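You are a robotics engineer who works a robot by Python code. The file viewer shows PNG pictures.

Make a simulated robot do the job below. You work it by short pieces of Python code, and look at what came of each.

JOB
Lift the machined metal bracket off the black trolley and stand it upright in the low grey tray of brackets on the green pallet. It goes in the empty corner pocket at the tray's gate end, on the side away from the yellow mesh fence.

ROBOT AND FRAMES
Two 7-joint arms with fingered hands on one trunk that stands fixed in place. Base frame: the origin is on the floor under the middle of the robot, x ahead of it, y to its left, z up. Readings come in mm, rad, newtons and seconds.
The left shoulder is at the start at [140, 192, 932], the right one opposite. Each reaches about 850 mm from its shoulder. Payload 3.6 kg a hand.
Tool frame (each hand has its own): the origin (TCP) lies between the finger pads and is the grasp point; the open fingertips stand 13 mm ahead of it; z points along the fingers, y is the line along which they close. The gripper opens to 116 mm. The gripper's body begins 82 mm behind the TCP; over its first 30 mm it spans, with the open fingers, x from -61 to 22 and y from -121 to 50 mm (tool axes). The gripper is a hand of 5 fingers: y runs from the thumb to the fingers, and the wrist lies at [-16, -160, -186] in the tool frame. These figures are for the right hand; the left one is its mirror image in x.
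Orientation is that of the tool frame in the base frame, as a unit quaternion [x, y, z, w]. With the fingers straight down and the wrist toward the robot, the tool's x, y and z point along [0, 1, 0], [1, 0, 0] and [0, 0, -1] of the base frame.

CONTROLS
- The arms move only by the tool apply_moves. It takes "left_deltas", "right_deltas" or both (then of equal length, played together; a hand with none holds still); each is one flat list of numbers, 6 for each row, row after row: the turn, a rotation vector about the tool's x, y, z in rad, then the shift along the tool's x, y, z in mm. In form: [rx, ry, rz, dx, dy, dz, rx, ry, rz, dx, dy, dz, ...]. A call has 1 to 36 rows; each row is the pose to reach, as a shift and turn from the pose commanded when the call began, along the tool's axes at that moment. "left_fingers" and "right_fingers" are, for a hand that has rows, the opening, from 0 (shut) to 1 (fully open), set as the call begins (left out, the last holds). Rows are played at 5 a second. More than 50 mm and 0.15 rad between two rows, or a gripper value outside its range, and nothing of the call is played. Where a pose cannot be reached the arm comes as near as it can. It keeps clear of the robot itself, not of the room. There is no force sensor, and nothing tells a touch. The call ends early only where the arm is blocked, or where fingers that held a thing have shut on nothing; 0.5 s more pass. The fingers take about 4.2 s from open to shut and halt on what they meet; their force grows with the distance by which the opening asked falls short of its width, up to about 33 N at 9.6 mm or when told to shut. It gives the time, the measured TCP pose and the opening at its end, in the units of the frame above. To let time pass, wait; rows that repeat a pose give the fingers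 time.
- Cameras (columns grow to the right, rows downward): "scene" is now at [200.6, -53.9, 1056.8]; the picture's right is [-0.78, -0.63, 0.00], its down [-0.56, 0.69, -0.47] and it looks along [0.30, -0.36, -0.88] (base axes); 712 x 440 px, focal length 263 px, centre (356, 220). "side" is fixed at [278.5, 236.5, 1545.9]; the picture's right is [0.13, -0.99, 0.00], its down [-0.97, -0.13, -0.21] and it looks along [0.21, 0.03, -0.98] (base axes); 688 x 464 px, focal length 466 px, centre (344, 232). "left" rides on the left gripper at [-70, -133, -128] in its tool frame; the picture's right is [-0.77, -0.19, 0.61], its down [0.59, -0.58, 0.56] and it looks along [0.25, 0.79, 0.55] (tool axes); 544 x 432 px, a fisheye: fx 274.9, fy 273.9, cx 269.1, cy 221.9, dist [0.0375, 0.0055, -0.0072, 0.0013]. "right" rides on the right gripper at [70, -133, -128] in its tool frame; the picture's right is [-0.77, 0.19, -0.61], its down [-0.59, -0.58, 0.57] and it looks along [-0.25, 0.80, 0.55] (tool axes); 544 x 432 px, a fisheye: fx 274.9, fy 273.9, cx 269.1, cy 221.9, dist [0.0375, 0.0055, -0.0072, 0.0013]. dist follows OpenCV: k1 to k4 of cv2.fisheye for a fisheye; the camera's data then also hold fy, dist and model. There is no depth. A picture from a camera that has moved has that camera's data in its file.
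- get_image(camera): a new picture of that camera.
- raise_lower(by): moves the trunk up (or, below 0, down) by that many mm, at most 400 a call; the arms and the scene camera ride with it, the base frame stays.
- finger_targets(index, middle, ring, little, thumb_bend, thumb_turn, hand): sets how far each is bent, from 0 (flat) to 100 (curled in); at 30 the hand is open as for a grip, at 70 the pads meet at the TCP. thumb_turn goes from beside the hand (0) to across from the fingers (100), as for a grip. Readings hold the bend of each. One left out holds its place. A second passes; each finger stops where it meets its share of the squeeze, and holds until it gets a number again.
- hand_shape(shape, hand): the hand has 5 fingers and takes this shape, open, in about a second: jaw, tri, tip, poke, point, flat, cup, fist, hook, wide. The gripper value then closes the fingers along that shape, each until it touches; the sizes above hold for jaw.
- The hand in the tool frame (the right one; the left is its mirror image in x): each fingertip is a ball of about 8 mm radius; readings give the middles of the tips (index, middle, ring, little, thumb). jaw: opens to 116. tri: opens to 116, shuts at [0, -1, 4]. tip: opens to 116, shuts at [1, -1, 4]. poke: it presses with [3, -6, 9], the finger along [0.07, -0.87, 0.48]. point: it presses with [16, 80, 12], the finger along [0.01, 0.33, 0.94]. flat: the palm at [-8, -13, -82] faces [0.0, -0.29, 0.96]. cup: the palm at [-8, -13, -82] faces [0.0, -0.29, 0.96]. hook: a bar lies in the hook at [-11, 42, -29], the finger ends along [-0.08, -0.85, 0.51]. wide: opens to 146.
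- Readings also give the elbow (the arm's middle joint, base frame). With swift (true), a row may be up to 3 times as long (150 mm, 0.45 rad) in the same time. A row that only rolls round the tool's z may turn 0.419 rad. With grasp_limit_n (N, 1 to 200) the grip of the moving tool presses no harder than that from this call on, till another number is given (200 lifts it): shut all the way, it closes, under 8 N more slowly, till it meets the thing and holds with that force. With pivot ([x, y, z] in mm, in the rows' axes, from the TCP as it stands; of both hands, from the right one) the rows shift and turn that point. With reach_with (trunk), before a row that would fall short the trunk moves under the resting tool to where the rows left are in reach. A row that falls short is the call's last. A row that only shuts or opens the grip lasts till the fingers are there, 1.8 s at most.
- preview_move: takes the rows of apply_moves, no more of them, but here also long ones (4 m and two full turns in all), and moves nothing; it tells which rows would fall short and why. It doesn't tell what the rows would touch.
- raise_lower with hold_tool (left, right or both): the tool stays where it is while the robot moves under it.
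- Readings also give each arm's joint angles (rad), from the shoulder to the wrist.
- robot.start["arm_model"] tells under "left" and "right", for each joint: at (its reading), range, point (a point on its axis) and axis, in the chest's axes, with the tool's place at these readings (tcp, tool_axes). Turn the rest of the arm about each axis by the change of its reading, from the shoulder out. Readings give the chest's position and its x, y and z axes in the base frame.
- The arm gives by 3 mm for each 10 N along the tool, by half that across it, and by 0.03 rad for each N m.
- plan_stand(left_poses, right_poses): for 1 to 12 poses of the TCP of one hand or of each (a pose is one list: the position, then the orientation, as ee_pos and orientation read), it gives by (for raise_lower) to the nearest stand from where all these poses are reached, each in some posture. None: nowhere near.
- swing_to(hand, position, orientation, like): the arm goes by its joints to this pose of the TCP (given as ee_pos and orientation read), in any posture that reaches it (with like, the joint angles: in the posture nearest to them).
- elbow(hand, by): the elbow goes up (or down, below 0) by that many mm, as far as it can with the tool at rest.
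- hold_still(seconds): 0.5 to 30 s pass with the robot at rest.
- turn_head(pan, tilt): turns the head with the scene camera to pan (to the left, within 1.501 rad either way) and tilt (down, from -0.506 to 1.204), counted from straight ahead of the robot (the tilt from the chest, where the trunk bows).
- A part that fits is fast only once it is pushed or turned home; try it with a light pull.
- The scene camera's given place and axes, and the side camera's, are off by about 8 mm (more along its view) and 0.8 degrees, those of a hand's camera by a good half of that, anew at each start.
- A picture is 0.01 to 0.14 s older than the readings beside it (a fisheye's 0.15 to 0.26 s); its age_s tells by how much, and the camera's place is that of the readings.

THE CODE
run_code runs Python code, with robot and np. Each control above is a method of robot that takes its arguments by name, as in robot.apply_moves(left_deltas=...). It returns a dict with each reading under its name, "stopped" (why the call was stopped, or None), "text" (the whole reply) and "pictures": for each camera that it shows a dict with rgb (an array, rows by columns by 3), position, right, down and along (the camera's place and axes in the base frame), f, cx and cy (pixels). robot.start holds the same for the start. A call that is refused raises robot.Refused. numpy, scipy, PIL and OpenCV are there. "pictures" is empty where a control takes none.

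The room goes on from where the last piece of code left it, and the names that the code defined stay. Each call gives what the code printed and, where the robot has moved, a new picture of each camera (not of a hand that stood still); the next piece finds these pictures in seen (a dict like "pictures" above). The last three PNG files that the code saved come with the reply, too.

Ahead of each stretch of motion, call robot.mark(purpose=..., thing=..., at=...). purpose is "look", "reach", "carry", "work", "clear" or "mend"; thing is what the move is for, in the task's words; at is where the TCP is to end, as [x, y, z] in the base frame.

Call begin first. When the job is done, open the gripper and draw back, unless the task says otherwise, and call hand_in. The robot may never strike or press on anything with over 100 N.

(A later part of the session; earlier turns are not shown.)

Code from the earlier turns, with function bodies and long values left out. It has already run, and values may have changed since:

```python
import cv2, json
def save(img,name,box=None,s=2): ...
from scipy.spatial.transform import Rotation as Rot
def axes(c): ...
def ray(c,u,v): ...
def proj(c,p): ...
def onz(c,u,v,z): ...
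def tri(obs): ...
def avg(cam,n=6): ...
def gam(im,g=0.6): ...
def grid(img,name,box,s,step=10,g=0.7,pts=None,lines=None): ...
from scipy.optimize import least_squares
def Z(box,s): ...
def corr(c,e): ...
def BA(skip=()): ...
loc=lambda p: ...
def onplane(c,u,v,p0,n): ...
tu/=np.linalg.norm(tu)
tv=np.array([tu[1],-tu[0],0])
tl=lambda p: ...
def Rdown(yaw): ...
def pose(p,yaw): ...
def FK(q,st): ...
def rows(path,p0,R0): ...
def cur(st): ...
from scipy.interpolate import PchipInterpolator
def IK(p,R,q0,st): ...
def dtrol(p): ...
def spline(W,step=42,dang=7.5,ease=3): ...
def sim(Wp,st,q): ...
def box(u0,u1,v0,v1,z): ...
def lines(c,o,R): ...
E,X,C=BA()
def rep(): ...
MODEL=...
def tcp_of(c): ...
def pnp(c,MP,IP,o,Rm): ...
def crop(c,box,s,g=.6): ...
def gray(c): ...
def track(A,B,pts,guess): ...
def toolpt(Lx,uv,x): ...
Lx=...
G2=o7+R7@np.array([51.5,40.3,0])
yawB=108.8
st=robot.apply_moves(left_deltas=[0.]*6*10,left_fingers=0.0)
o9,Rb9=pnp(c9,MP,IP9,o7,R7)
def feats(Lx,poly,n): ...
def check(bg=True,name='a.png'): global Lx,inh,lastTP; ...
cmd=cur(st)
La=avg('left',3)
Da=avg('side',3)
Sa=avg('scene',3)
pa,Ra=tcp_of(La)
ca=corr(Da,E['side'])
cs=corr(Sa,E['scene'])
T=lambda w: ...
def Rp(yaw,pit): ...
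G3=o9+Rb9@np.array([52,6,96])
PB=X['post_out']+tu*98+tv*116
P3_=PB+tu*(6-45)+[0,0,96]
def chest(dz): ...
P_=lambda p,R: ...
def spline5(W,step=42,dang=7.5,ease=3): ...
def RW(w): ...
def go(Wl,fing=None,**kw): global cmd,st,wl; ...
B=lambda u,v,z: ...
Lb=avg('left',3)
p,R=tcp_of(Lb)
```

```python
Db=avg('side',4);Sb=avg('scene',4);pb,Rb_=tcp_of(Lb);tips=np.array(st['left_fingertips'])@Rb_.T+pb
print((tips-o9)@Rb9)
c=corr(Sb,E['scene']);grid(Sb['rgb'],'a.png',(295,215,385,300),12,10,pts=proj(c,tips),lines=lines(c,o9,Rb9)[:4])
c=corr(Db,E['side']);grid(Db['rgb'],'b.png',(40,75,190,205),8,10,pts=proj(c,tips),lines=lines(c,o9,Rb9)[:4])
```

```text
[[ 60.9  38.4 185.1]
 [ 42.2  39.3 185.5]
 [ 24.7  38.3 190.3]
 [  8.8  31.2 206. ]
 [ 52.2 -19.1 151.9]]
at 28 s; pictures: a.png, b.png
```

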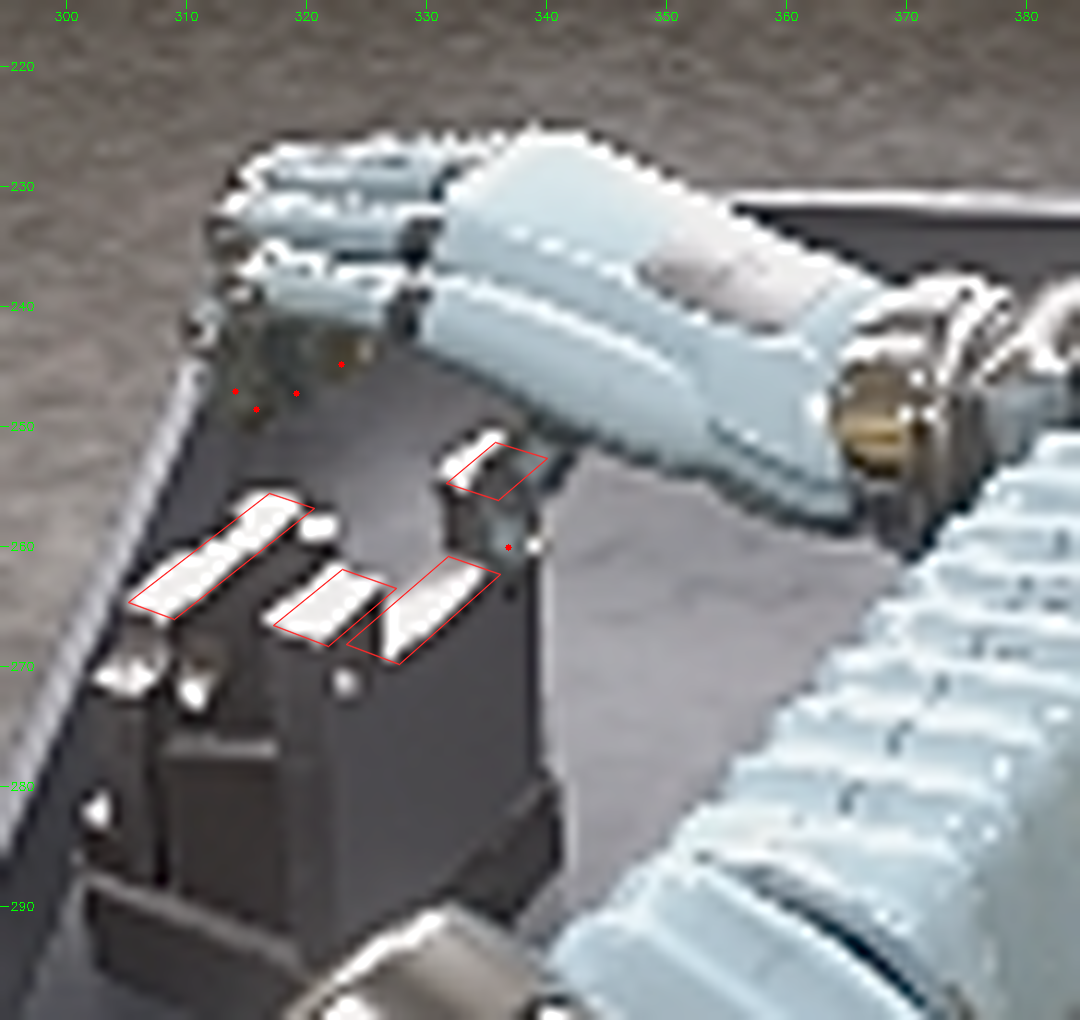

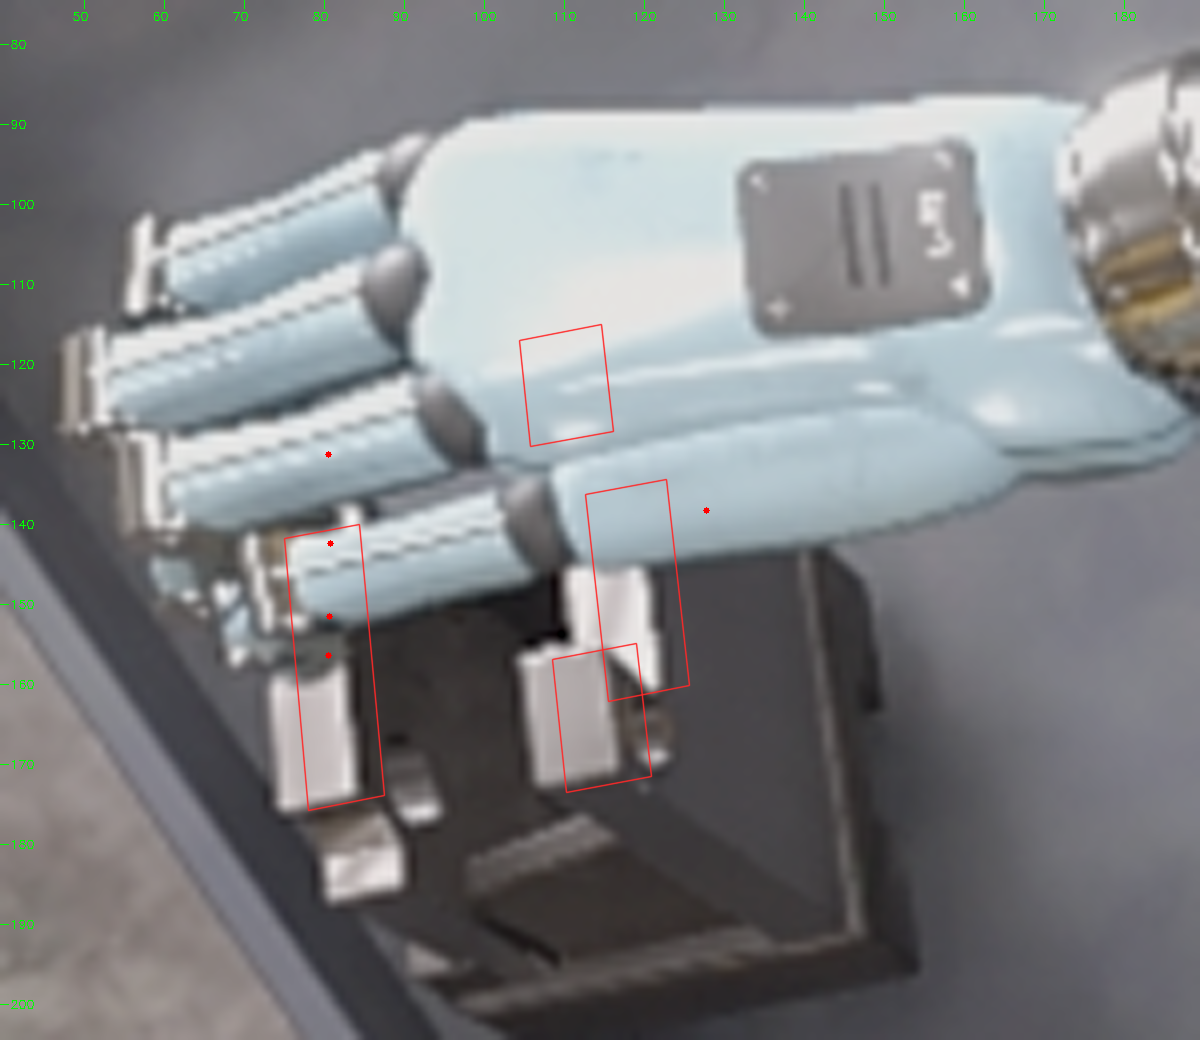

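```python
cs=corr(Sb,E['scene']);cd=corr(Db,E['side'])
for n,a_,b_ in [('little mcp',(328,239.8),(106.5,139.8)),('little pip',(315.2,238.6),(75,147.5)),('little dip',(311.8,242.3),(70,152.5)),('ring mcp',(329.3,234.8),(96.5,127)),('ring pip',(314,234.8),(59,135.5)),('mid mcp',(332,231.3),(90,111)),('mid pip',(315.5,230.5),(52.5,122.5))]:
    w,e=tri([(cs,*a_),(cd,*b_)]);print(n,(w-o9)@Rb9,e,(w-pb)@Rb_)
print('ear',(tri([(cs,322,265.2),(cd,110.6,163.7)])[0]-o9)@Rb9)
```

```text
little mcp [  2.6 -27.4 250.7] [1.8, 1.8] [ 48.4   8.8 -85.2]
little pip [  7.1  22.4 238.2] [1.1, 1.1] [ 44.5  45.6 -49.4]
little dip [ 11.3  40.1 218.5] [0.8, 0.8] [ 40.6  51.1 -23.4]
ring mcp [ 22.8 -17.5 254.4] [1.5, 1.5] [ 28.3  19.2 -83.1]
ring pip [ 33.6  47.3 231.5] [1.5, 1.5] [ 18.3  63.9 -30.7]
mid mcp [ 50.9  -8.3 250.5] [2.3, 2.3] [  0.3  25.3 -74.8]
mid pip [ 52.3  53.8 236.1] [3.1, 3.1] [ -0.4  71.8 -31.2]
ear [ 20.9  17.  139.2]
at 28 s; pictures: none, as the robot has not moved
```

```python
G3=B(52.5,7,97)
robot.mark(purpose="mend",thing="machined metal bracket",at=G3.round().tolist())
st=robot.raise_lower(by=-50);rep()
def cmd_now():
    import re
    t=robot.preview_move(left_deltas=[0.]*6)['text'];tp=np.array(json.loads(re.search(r'\[\[.*\]\]',t).group(0)))
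    return (tp-np.array(st['left_fingertips'])@cmd[1].T).mean(0)
pc=cmd_now();print('cmd',pc,cmd[0]-[0,0,50],(cur(st)[0]-o9)@Rb9)
cmd=(pc,cmd[1])
if st['stopped'] is None and np.linalg.norm((cur(st)[0]-G3)[:2])<5:
    go(spline5([[*cmd[0],yawB,30],[*G3,yawB,30]],step=9,ease=1))
avg('left',3);Lc=avg('left',3);p,R=tcp_of(Lc);print((p-o9)@Rb9)
grid(Lc['rgb'],'a.png',(130,110,430,400),4,20,lines=lines(corr(Lc,E['left']),o9,Rb9))
Sc=avg('scene',3);c=corr(Sc,E['scene']);u_,v_=proj(c,G3)[0].astype(int);grid(Sc['rgb'],'b.png',(u_-40,v_-45,u_+50,v_+45),11,10,pts=proj(c,np.array(st['left_fingertips'])@R.T+p))
```

```text
{'stopped': None, 'time': 29.0, 'left_ee_pos': [524.8, 651.2, 810.6], 'left_orientation': [-0.157, 0.953, 0.256, -0.041], 'left_gripper_width': 51.5, 'left_shape': 'jaw', 'left_bend': [52.0, 52.0, 52.0, 52.0, 52.0, 100.0], 'left_fingertips': [[-8.6, 33.0, 5.3], [10.1, 33.9, 5.2], [27.6, 35.5, 0.3], [43.2, 37.2, -17.1], [0.0, -33.4, 5.2]], 'left_joint angles': [0.869, 0.597, 0.232, 0.86, -1.005, -1.628, 1.48], 'left_elbow': [309.2, 334.3, 891.6], 'chest position': [59.3, 0.1, 1069.4]}
cmd [525.2 650.2 810.6] [524.1 650.  810.5] [ 53.3   9.  122.1]
{'stopped': None, 'time': 30.1, 'left_ee_pos': [524.4, 649.6, 784.5], 'left_orientation': [-0.157, 0.953, 0.256, -0.041], 'left_gripper_width': 51.5, 'left_shape': 'jaw', 'left_bend': [52.0, 52.0, 52.0, 52.0, 52.0, 100.0], 'left_fingertips': [[-8.6, 33.0, 5.3], [10.1, 33.9, 5.2], [27.6, 35.5, 0.3], [43.2, 37.2, -17.1], [0.0, -33.4, 5.2]], 'left_joint angles': [0.873, 0.579, 0.227, 0.782, -1.012, -1.597, 1.555], 'left_elbow': [311.5, 326.7, 889.3], "left joints allow a turn about the tool's z of": [2.618, 0.0], 'chest position': [59.5, 0.2, 1069.3]}
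[51.5  6.9 96.6]
at 30 s; pictures: scene, right, left, side, a.png, b.png
```

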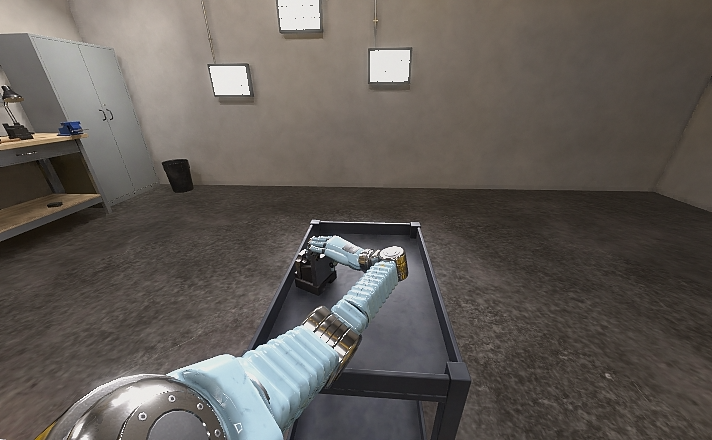

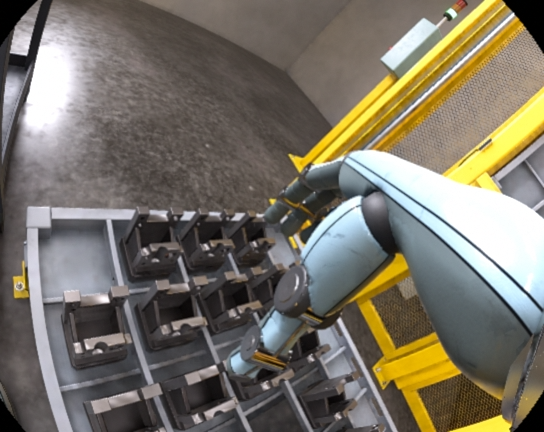

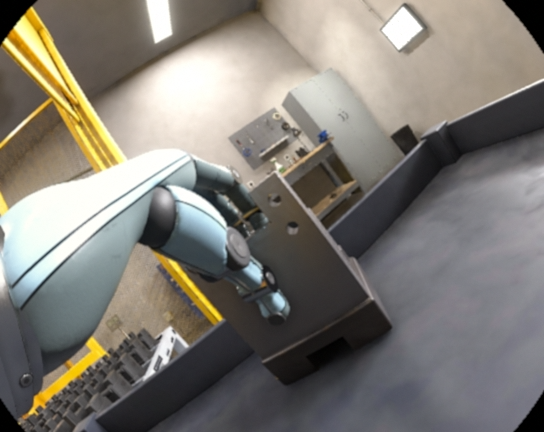

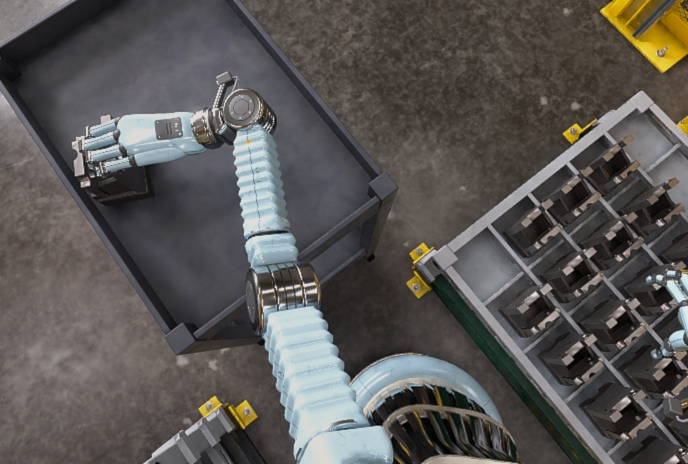

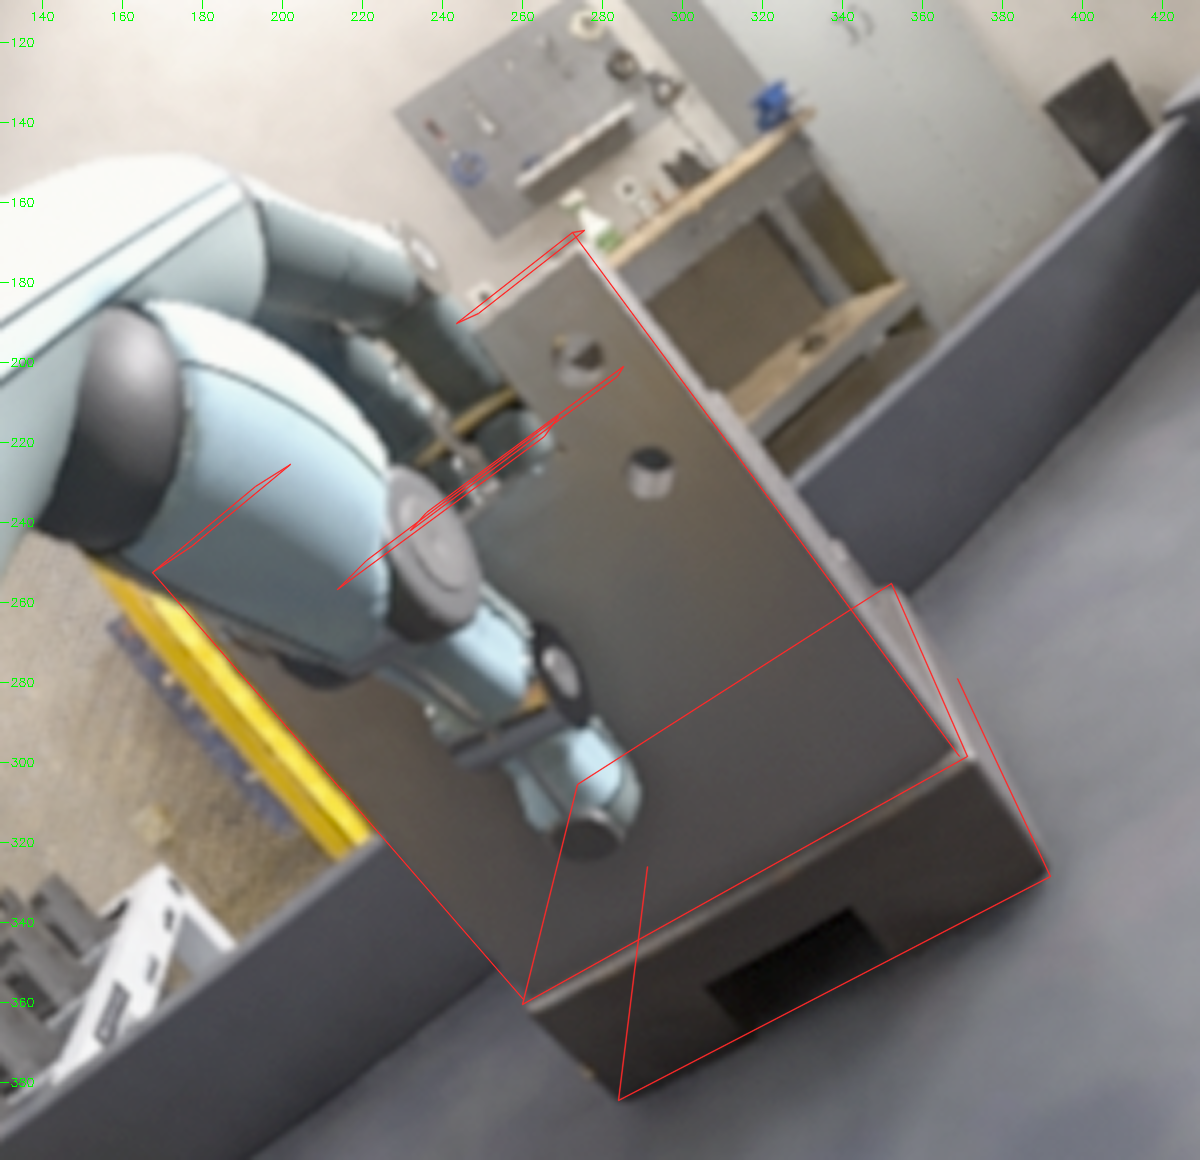

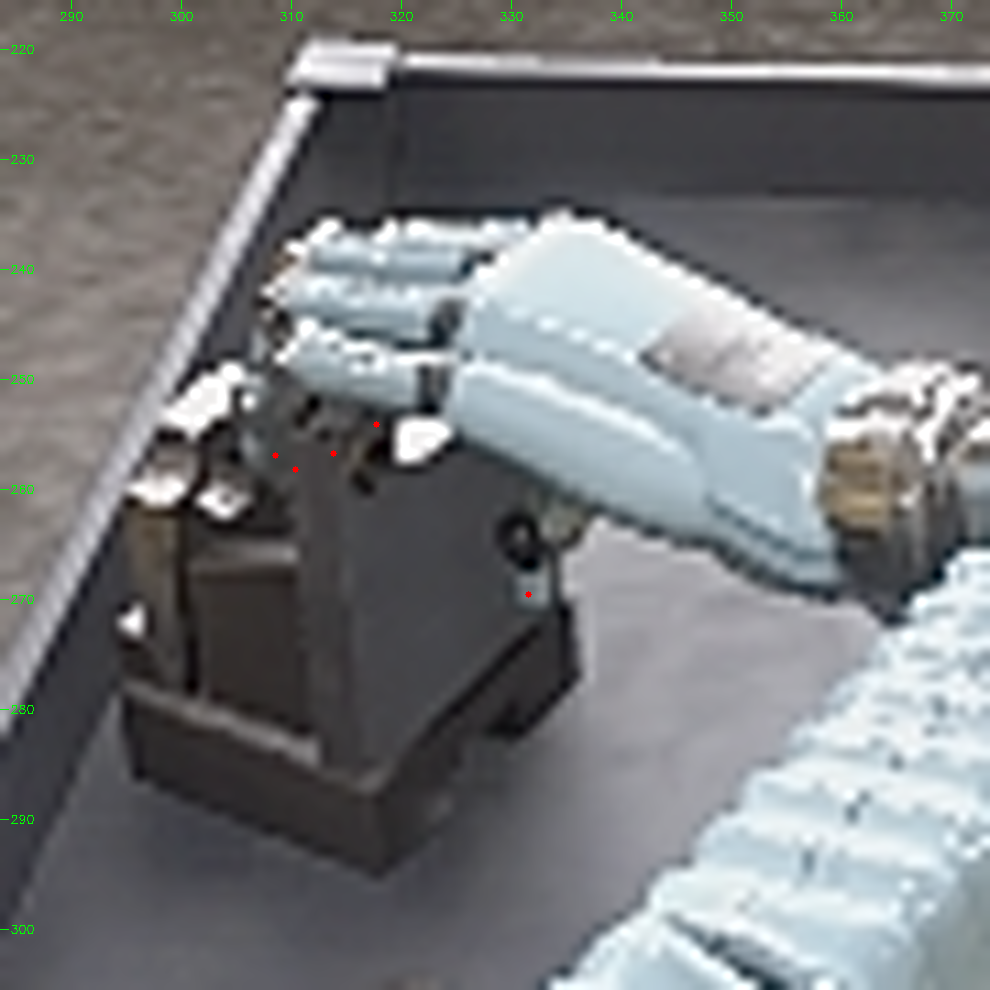

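```python
G3=B(52.5,6.5,93.5)
robot.mark(purpose="mend",thing="machined metal bracket",at=G3.round().tolist())
go(np.array([[*G3,yawB,30]]*13),fing=0.0)
avg('left',3);Ld=avg('left',3);p,R=tcp_of(Ld);print((p-o9)@Rb9,np.degrees(Rot.from_matrix(cmd[1].T@R).as_rotvec()))
print((np.array(st['left_fingertips'])@R.T+p-o9)@Rb9)
grid(Ld['rgb'],'a.png',(130,110,430,400),4,20,lines=lines(corr(Ld,E['left']),o9,Rb9)[4:6])
Sc=avg('scene',3);c=corr(Sc,E['scene']);grid(Sc['rgb'],'b.png',(u_-40,v_-45,u_+50,v_+45),11,10)
Dd=avg('side',3);grid(Dd['rgb'],'c.png',(55,95,185,215),8,10)
```

```text
{'stopped': None, 'time': 32.8, 'left_ee_pos': [525.2, 650.3, 780.9], 'left_orientation': [-0.156, 0.954, 0.251, -0.042], 'left_gripper_width': 22.2, 'left_shape': 'jaw', 'left_bend': [63.0, 63.0, 62.0, 54.0, 60.0, 100.0], 'left_fingertips': [[-8.1, 18.2, 5.5], [9.3, 17.7, 3.7], [27.9, 21.3, -0.1], [43.8, 34.3, -18.0], [-0.6, -12.0, 0.6]], 'left_joint angles': [0.873, 0.578, 0.229, 0.771, -1.009, -1.59, 1.559], 'left_elbow': [311.5, 326.7, 889.3], "left joints allow a turn about the tool's z of": [2.618, 0.0], 'chest position': [59.3, 0.6, 1069.4]}
[52.1  7.3 90.9] [ 0.3 -0.2  0.1]
[[ 60.4  25.8  95.1]
 [ 42.9  24.7  96.3]
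 [ 24.3  26.1 101.1]
 [  8.2  28.8 122.9]
 [ 52.7  -2.8  84.5]]
at 33 s; pictures: scene, left, side, a.png, b.png, c.png
```

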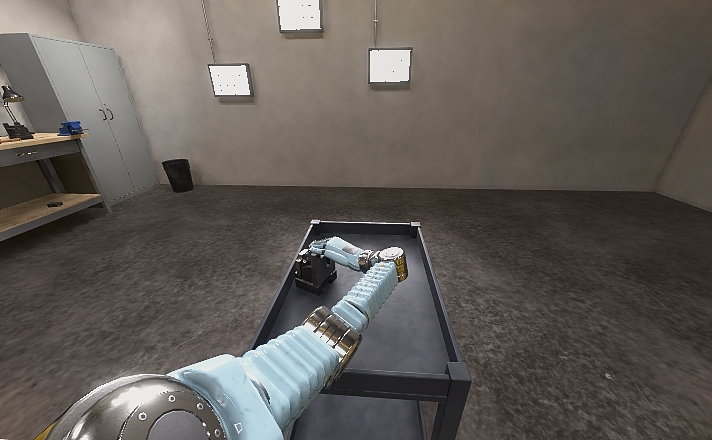

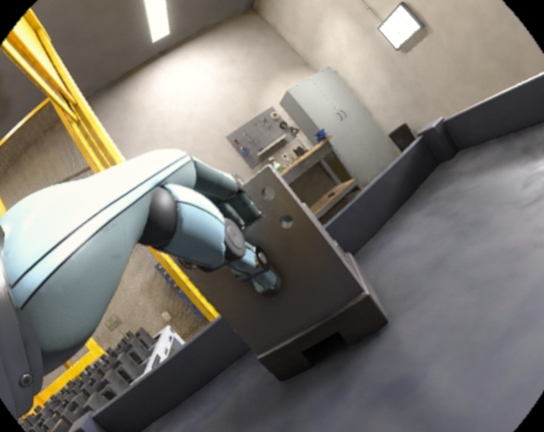

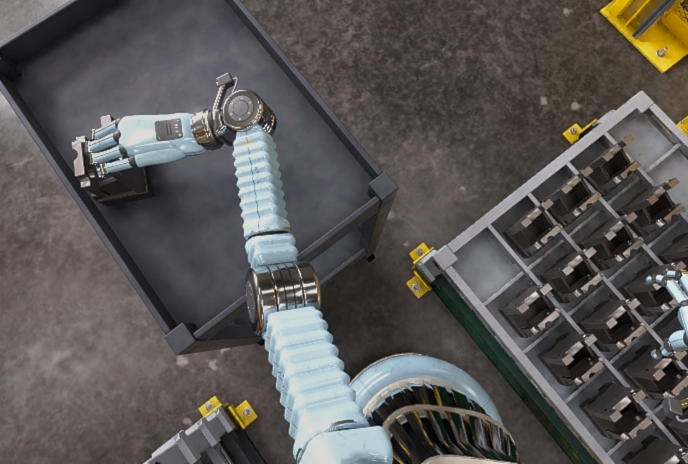

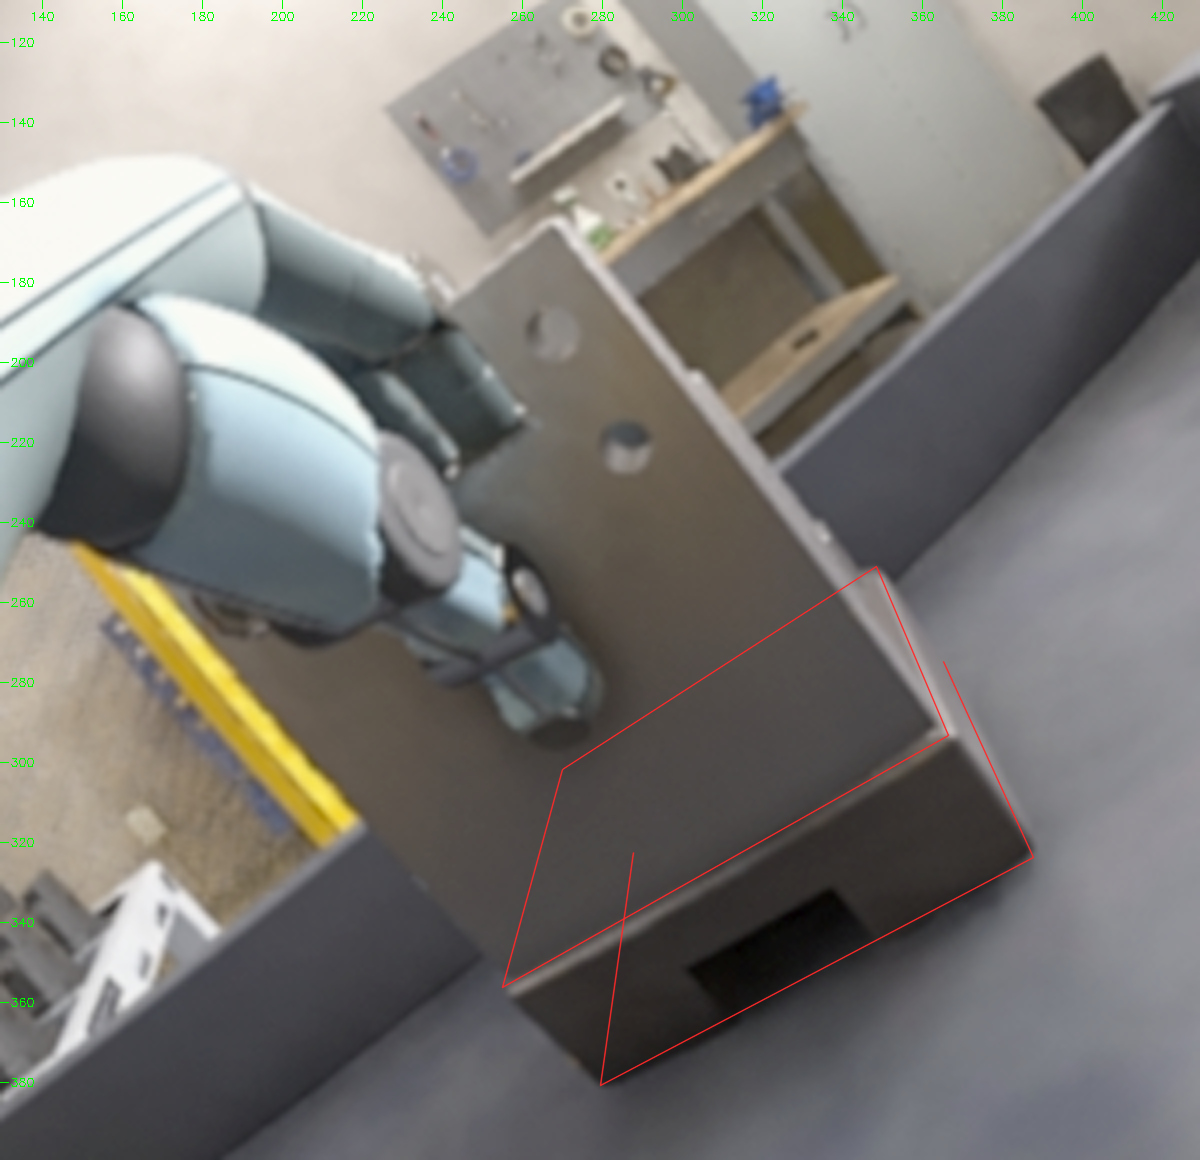

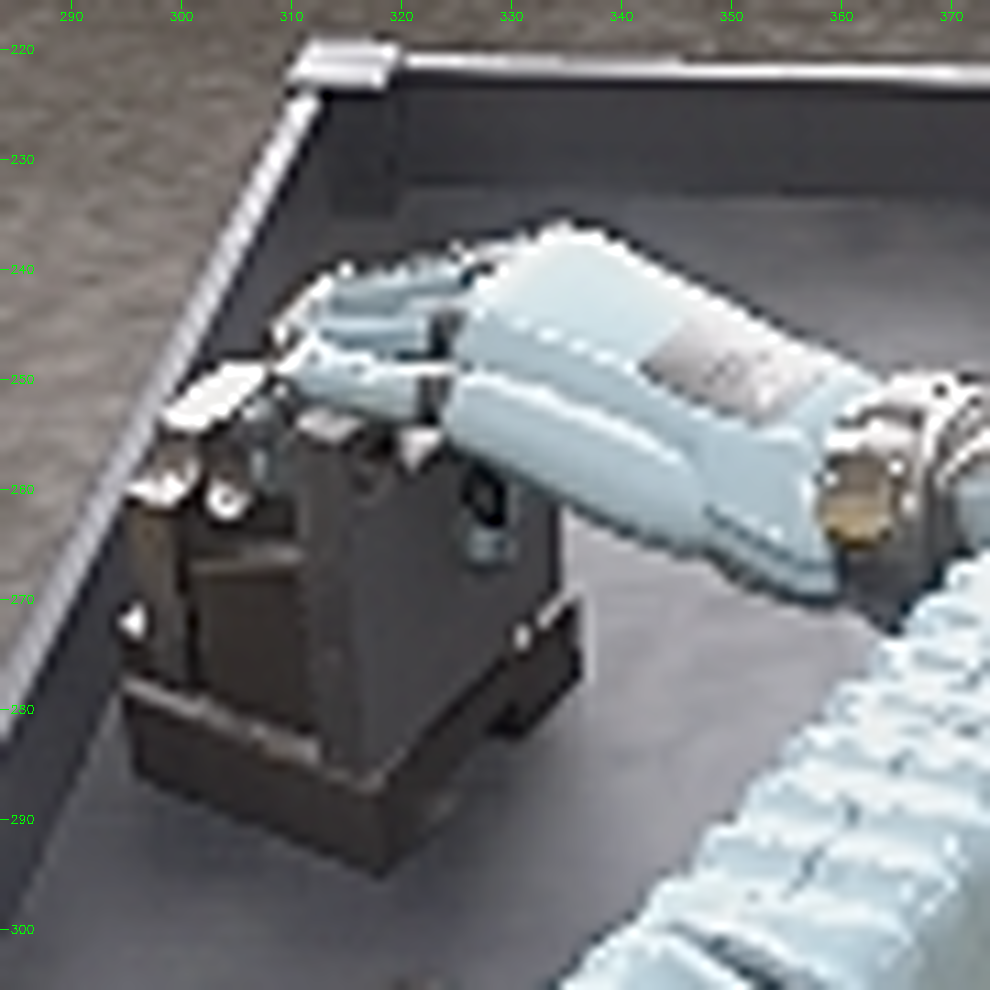

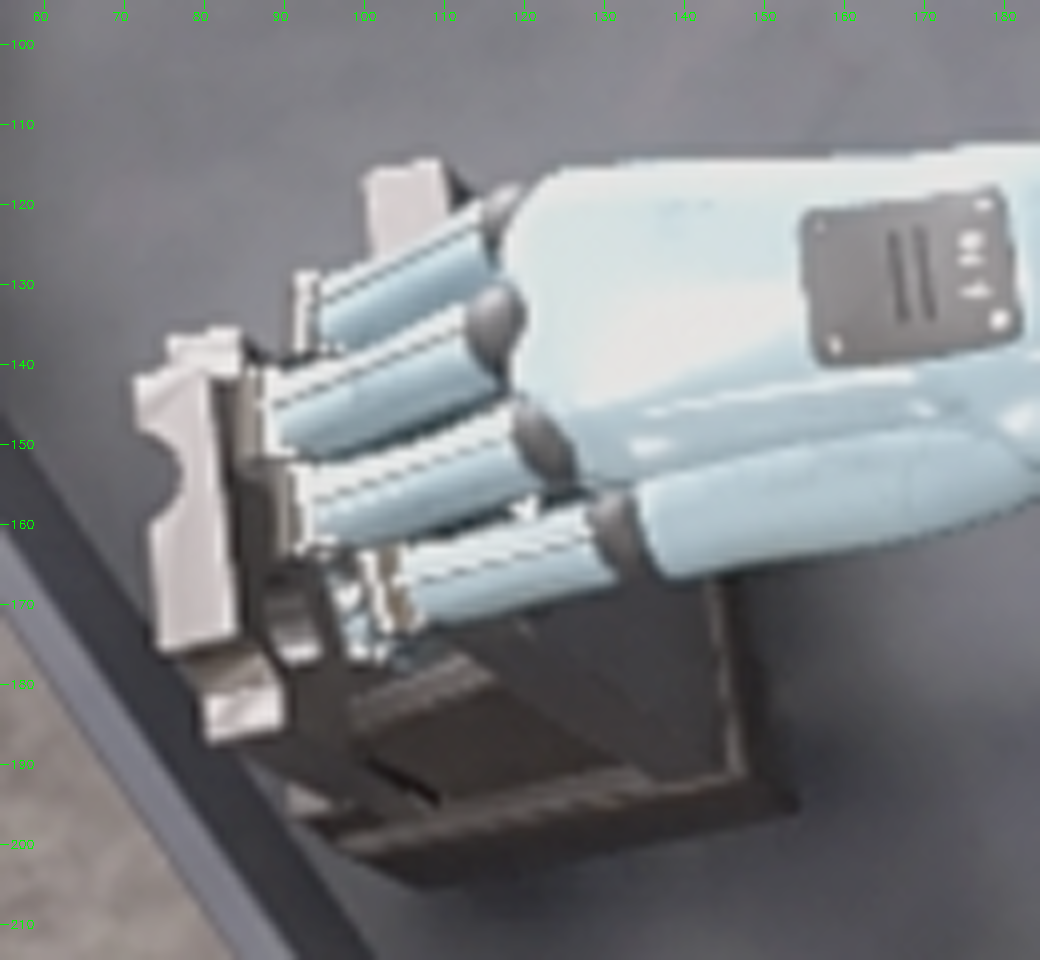

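```python
ld=Z((130,110),4)
cref=corr(Ld,E['left']);pr,Rr_=tcp_of(Ld)
MPd=np.array([(100.5,0,145),(76.3,0,145),(101.8,-1.5,32.5),(0,-1.5,32.5),(101.8,-1.5,0),(0,-1.5,0),(101.8,91,32.5)]);IPd=np.array([ld(*q) for q in [(549,223),(452,291),(950,738),(506,992),(1033,857),(601,1085),(879,568)]])
od,Rd=pnp(cref,MPd,IPd,o9,Rb9);print((od-o9)@Rb9,np.degrees(Rot.from_matrix(Rb9.T@Rd).as_rotvec()),'up',Rd[:,2]*57.3)
ex=[ld(553,334),ld(626,447),ld(687,969),ld(832,888)]
TM=np.vstack([MPd,[(onplane(cref,*u,od,Rd[:,1])-od)@Rd for u in ex]]);TP=proj(cref,TM@Rd.T+od);lastTP=TP.copy()
f1=feats(Ld,[(215,100),(330,20),(430,0),(430,110),(330,150),(240,160)],40);f2=feats(Ld,[(380,245),(460,165),(535,140),(530,330),(440,420),(320,425),(410,335)],60);f3=feats(Ld,[(412,115),(450,110),(450,140),(412,140)],4)
P3=np.array([ray(cref,*f)[0]+3500*ray(cref,*f)[1] for f in f1]+[onz(cref,*f,688) for f in f2]+[onz(cref,*f,745) for f in f3]);F=np.vstack([f1,f2,f3])
inh=((od-pr)@Rr_,Rr_.T@Rd);inh0=inh
def check(bg=True,name='a.png',guess=None):
    global lastTP,inh,Lx
    avg('left',2);Lx=avg('left',3);c=corr(Lx,E['left']);p,R=tcp_of(Lx);best=None
    for da in (0,-3,-6,-10,-14,3):
      for dz in (0,-5,-11):
        Rg=Rot.from_rotvec((R@inh[1])[:,0]*np.radians(da)).as_matrix();og=p+Rg@R@inh[0]+[0,0,dz];Rg=Rg@R@inh[1]
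        N=track(Ld,Lx,TP,proj(c,TM@Rg.T+og))
        s=least_squares(lambda x:(proj(c,TM@(Rot.from_rotvec(x[3:]/100).as_matrix()@Rg).T+og+x[:3])-N).ravel(),np.zeros(6),loss='cauchy')
        if best is None or s.cost<best[0]:best=(s.cost,og+s.x[:3],Rot.from_rotvec(s.x[3:]/100).as_matrix()@Rg,N)
    _,o,Rb,lastTP=best;inh=((o-p)@R,R.T@Rb)
    print('cost %.1f'%best[0],'sag',p-cmd[0],'rot',np.degrees(Rot.from_matrix(cmd[1].T@R).as_rotvec()),'TCP in bracket',(p-o)@Rb,'turn in hand',np.degrees(Rot.from_matrix(inh0[1].T@inh[1]).as_rotvec()))
    print('tips',((np.array(st['left_fingertips'])@R.T+p-o)@Rb).round(1).tolist())
    print('bracket yaw %.1f  v-slope %.1f  u-slope %.1f'%(np.degrees(np.arctan2(Rb[1,1],Rb[0,1])),np.degrees(np.arcsin(Rb[2,1])),np.degrees(np.arcsin(Rb[2,0]))),'corner z',(np.array(MODEL[5])@Rb.T+o)[:,2])
    if bg:
        N=track(Ld,Lx,F,proj(c,P3)+[0,-3]);k=np.array([1,1,1,.003,.003,.003])
        s=least_squares(lambda e:(proj(corr(c,e*k),P3)-N).ravel(),np.zeros(6),loss='soft_l1',f_scale=.3);ct=corr(c,s.x*k)
        M=axes(ct)@axes(c).T;cz=((np.array(MODEL[5])@Rb.T+o-c['position'])@M.T+ct['position'])[:,2]
        print('hidden',ct['position']-c['position'],'med',np.median(abs(s.fun)).round(2),'above deck',cz-(np.array(MODEL[5])@Rd.T+od)[:,2])
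    grid(Lx['rgb'],name,(130,110,430,410),3,20,lines=lines(c,o,Rb)[4:],pts=lastTP);return o,Rb
_=check()
robot.mark(purpose="carry",thing="machined metal bracket",at=P3_.round().tolist())
go(np.array([[*(G3+[0,0,dz]),yawB,30+dp] for dz,dp in ((4,.5),(8,1),(12,1.5),(16,2),(20,2.5),(23,3),(26,3))]))
_=check()
Sc=avg('scene',3);grid(Sc['rgb'],'b.png',(u_-40,v_-45,u_+50,v_+45),9,10)
```

```text
rms 1.53
[-0.   0.5 -0.7] [-0.4 -0.1  0.1] up [ 0.5  0.2 57.3]
cost 0.0 sag [-0.7  0.7 -2.6] rot [ 0.3 -0.2  0.1] TCP in bracket [52.3  6.2 91.6] turn in hand [ 0.  0. -0.]
tips [[60.5, 24.7, 95.9], [43.1, 23.5, 97.0], [24.5, 24.9, 101.9], [8.4, 27.5, 123.8], [52.8, -3.9, 85.1]]
bracket yaw 109.2  v-slope -0.0  u-slope -0.5 corner z [688.3 688.3 687.4 687.3]
hidden [ 0.4 -0.5  0.5] med 0.14 above deck [0.6 0.6 0.5 0.5]
{'stopped': None, 'time': 34.7, 'left_ee_pos': [525.4, 650.1, 788.3], 'left_orientation': [-0.154, 0.952, 0.26, -0.048], 'left_gripper_width': 22.9, 'left_shape': 'jaw', 'left_bend': [62.0, 63.0, 62.0, 56.0, 60.0, 100.0], 'left_fingertips': [[-7.9, 17.9, 6.3], [9.1, 18.9, 6.3], [28.1, 20.2, -0.8], [44.1, 31.6, -16.6], [-1.6, -9.8, -0.5]], 'left_joint angles': [0.862, 0.581, 0.216, 0.815, -1.016, -1.616, 1.527], 'left_elbow': [310.5, 327.9, 884.7], "left joints allow a turn about the tool's z of": [2.618, -0.175], 'chest position': [63.4, 3.3, 1069.1]}
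cost 3.2 sag [  1.9   0.6 -20.4] rot [2.2 0.4 0.6] TCP in bracket [51.7  5.7 95.6] turn in hand [-2.5 -0.9  0.9]
tips [[60.1, 24.0, 99.8], [43.1, 25.3, 100.5], [24.1, 23.1, 107.3], [8.3, 24.8, 126.8], [53.0, -2.9, 90.8]]
bracket yaw 110.1  v-slope -1.4  u-slope -0.3 corner z [690.2 692.5 691.9 689.6]
hidden [-1.5 -0.9 -1.4] med 0.36 above deck [1.4 3.4 3.4 1.5]
at 35 s; pictures: scene, left, side, a.png, b.png
```

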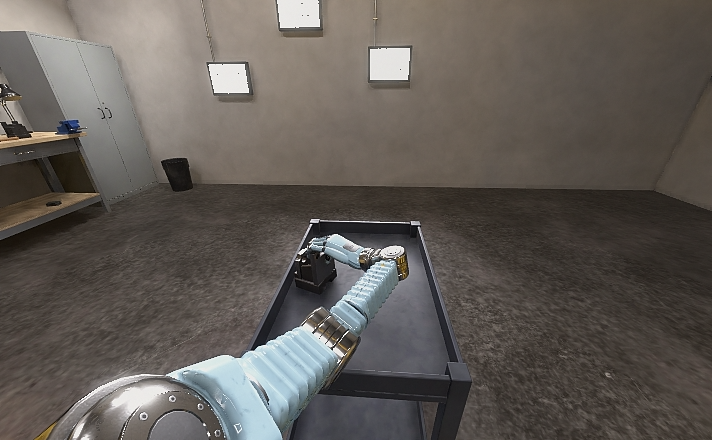

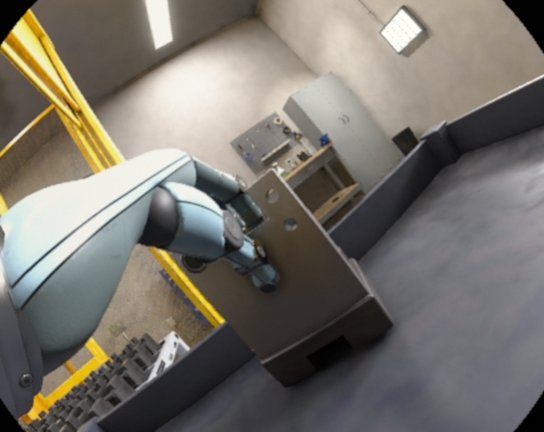

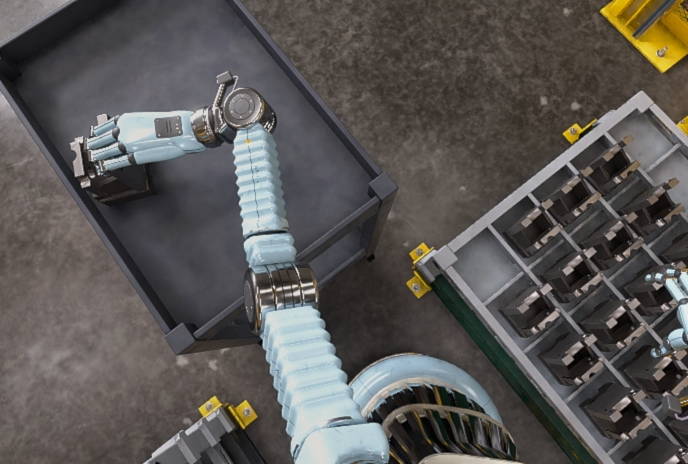

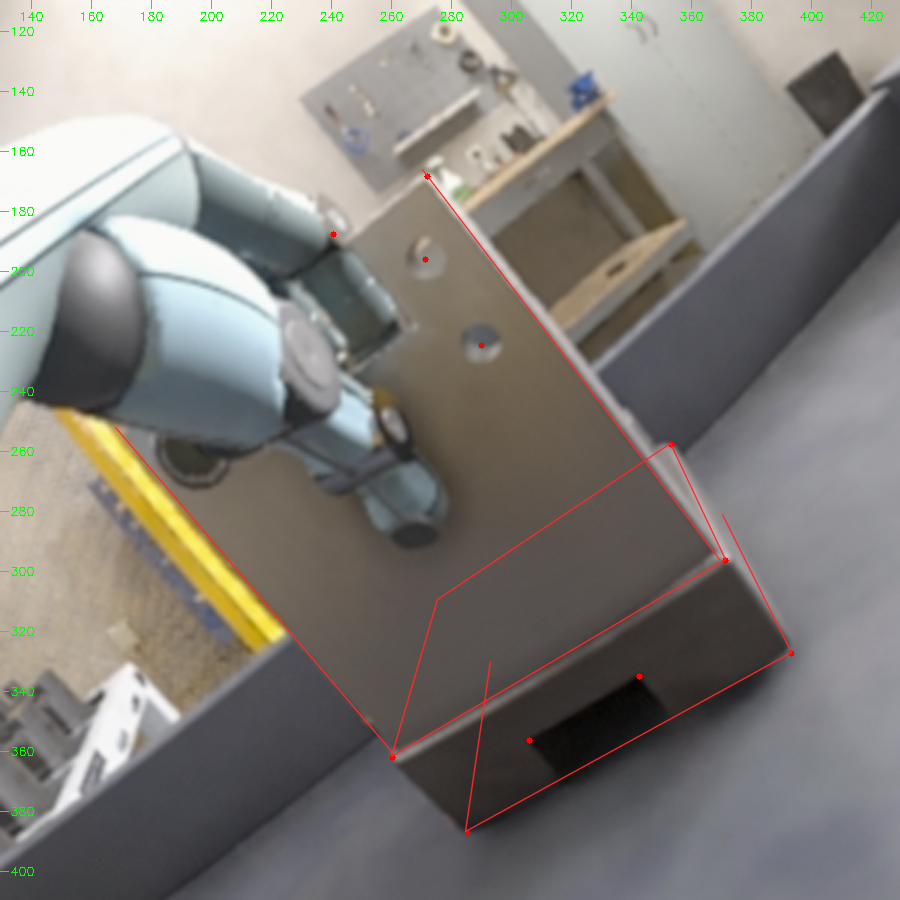

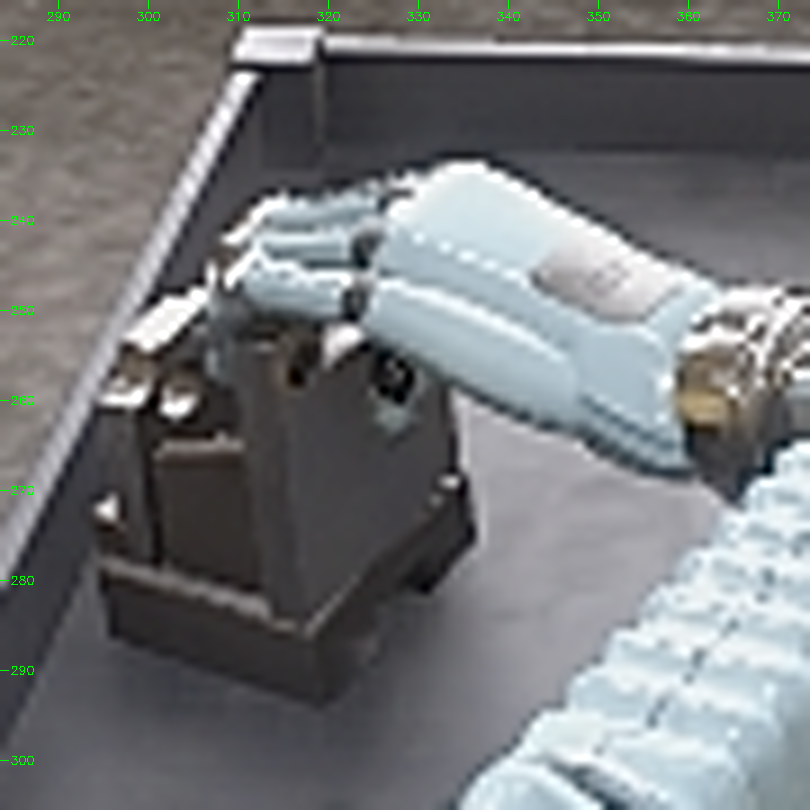

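```python
go(np.array([[*(G3+[0,0,dz]),yawB,33] for dz in (28.5,31.5,34)]))
_=check()
Sc=avg('scene',3);grid(Sc['rgb'],'b.png',(u_-40,v_-45,u_+50,v_+45),9,10)
```

```text
{'stopped': None, 'time': 35.8, 'left_ee_pos': [530.6, 647.3, 819.9], 'left_orientation': [-0.154, 0.949, 0.274, -0.042], 'left_gripper_width': 21.1, 'left_shape': 'jaw', 'left_bend': [65.0, 65.0, 62.0, 57.0, 60.0, 100.0], 'left_fingertips': [[-7.7, 15.4, 5.3], [10.6, 15.4, 4.8], [27.3, 19.6, 0.9], [44.2, 29.7, -17.1], [-1.8, -8.2, 0.5]], 'left_joint angles': [0.867, 0.592, 0.208, 0.88, -1.031, -1.646, 1.48], 'left_elbow': [312.3, 332.5, 889.5], "left joints allow a turn about the tool's z of": [2.618, -0.175], 'chest position': [60.7, 2.2, 1070.0]}
cost 17.6 sag [ 5.4 -2.4  1.3] rot [ 0.9 -0.7  0.1] TCP in bracket [ 51.1   9.6 106.3] turn in hand [-5.1 -1.7  5. ]
tips [[60.4, 24.4, 110.6], [42.2, 25.9, 111.4], [25.8, 28.8, 117.4], [9.3, 28.4, 138.4], [52.2, 3.0, 101.2]]
bracket yaw 114.0  v-slope -2.8  u-slope 1.6 corner z [705.7 710.2 713.1 708.6]
hidden [-3.   2.4 -6.3] med 0.53 above deck [ 6.  12.9 14.9  8. ]
at 36 s; pictures: scene, left, side, a.png, b.png
```

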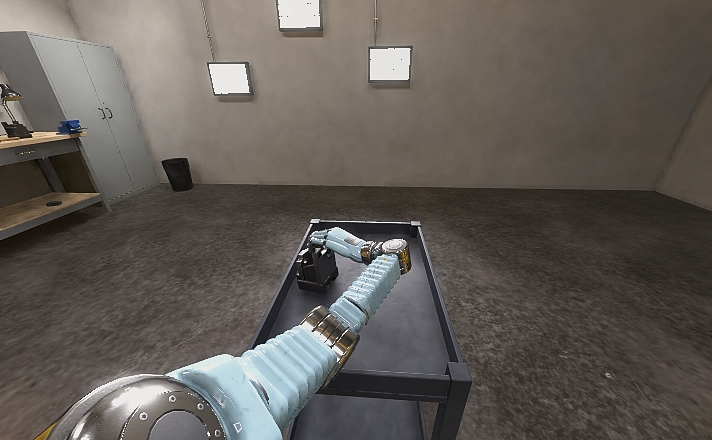

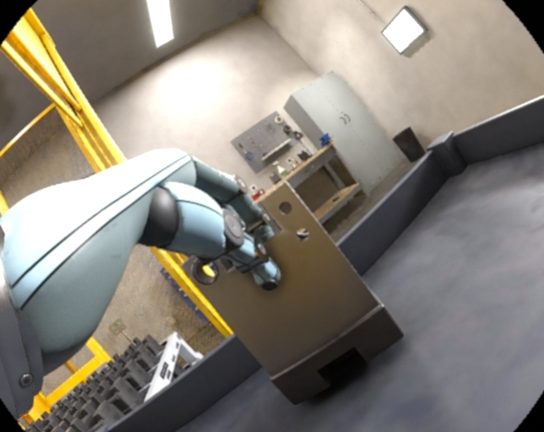

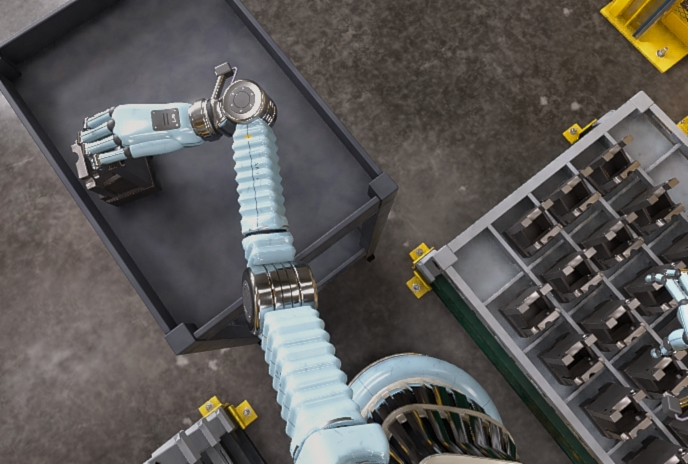

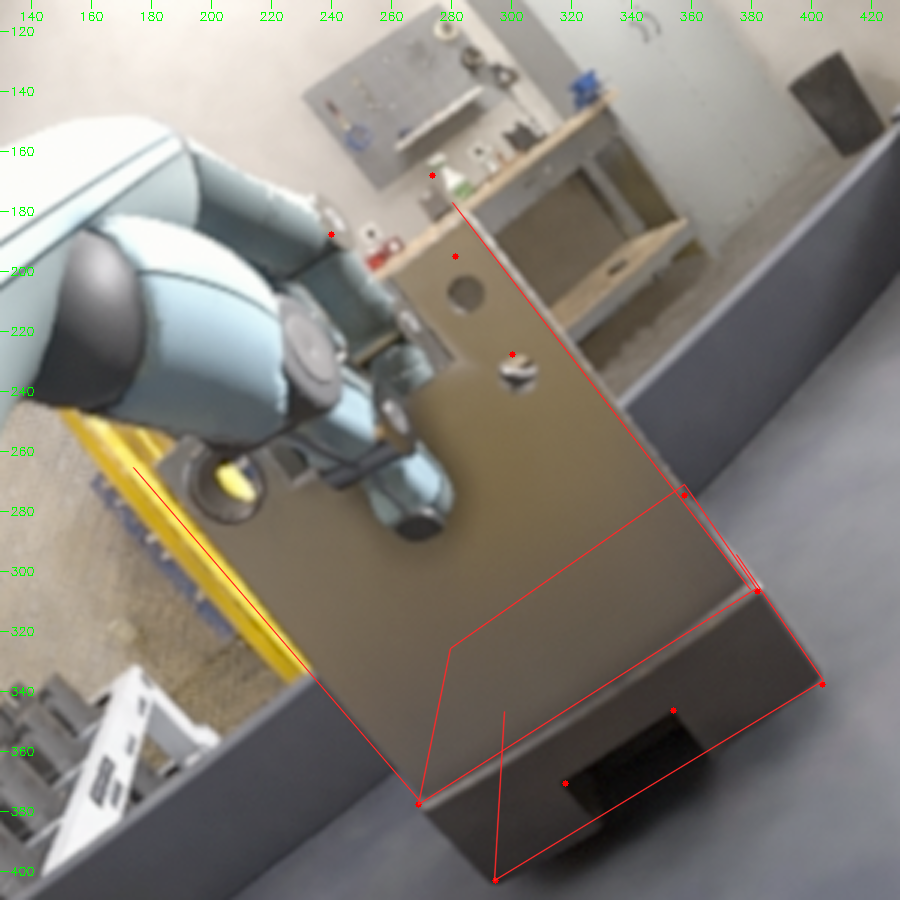

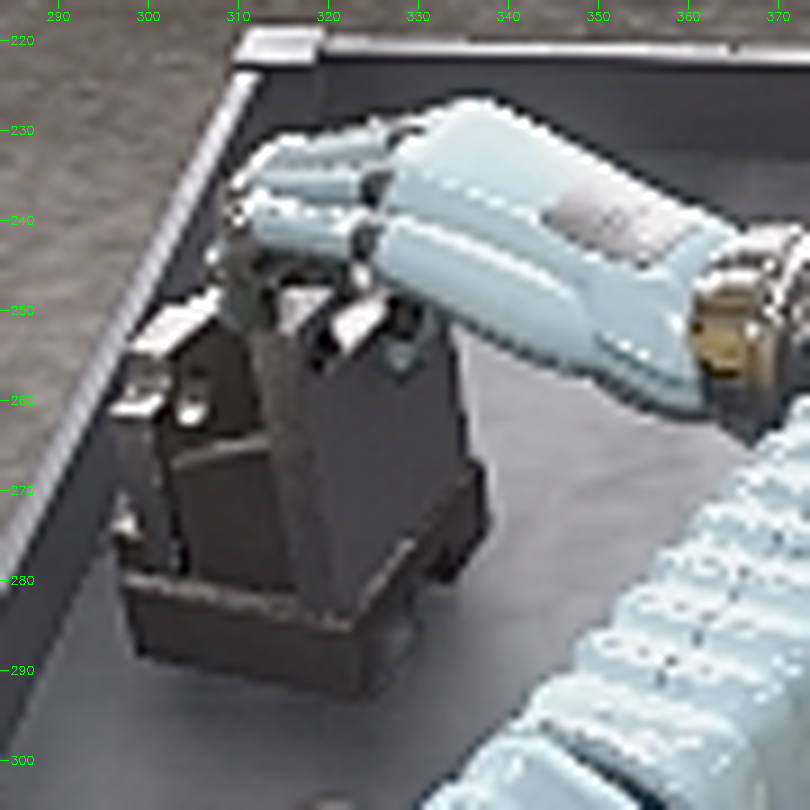

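```python
Le=avg('left',3);pe,Re=tcp_of(Le);print(pe,tcp_of(Lx)[0],cmd[0])
Se=avg('scene',3);De=avg('side',3);print(Se['position'],Sc['position'])
grid(Le['rgb'],'a.png',(150,150,430,420),4,20)
grid(De['rgb'],'c.png',(55,95,185,215),8,10)
print(st['text'])
```

```text
[530.  646.2 817.3] [530.  646.2 817.3] [524.6 648.6 816. ]
[ 160.1   78.3 1248.8] [ 160.1   78.3 1248.8]
time: 35.8
left_ee_pos: [530.6, 647.3, 819.9]
left_orientation: [-0.154, 0.949, 0.274, -0.042]
left_gripper_width: 21.1
left_shape: jaw
left_bend: [65.0, 65.0, 62.0, 57.0, 60.0, 100.0]
left_fingertips: [[-7.7, 15.4, 5.3], [10.6, 15.4, 4.8], [27.3, 19.6, 0.9], [44.2, 29.7, -17.1], [-1.8, -8.2, 0.5]]
left_joint angles: [0.867, 0.592, 0.208, 0.88, -1.031, -1.646, 1.48]
left_elbow: [312.3, 332.5, 889.5]
right_ee_pos: [375.3, -324.1, 682.2]
right_orientation: [0.707, 0.707, -0.002, -0.002]
right_gripper_width: 116.0
right_shape: jaw
right_bend: [30.0, 30.0, 30.0, 30.0, 30.0, 98.0]
right_fingertips: [[9.2, 65.5, 4.5], [-10.1, 66.1, 5.1], [-27.4, 65.8, -0.2], [-42.9, 65.7, -19.9], [-0.2, -67.8, 4.3]]
right_joint angles: [-0.463, 0.73, 0.164, 2.342, 0.457, -0.81, 0.372]
right_elbow: [-68.6, -398.5, 882.2]
left joints allow a turn about the tool's z of: [2.618, -0.175]
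trunk travel left (down, up): [-262.0, 500.0]
chest position: [60.7, 2.2, 1070.0]
chest axes: [[0.9795, -0.0012, -0.2014], [0.0008, 1.0, -0.0021], [0.2014, 0.0018, 0.9795]]
head pan, tilt: [0.848, 0.452]
at 36 s; pictures: a.png, c.png
```

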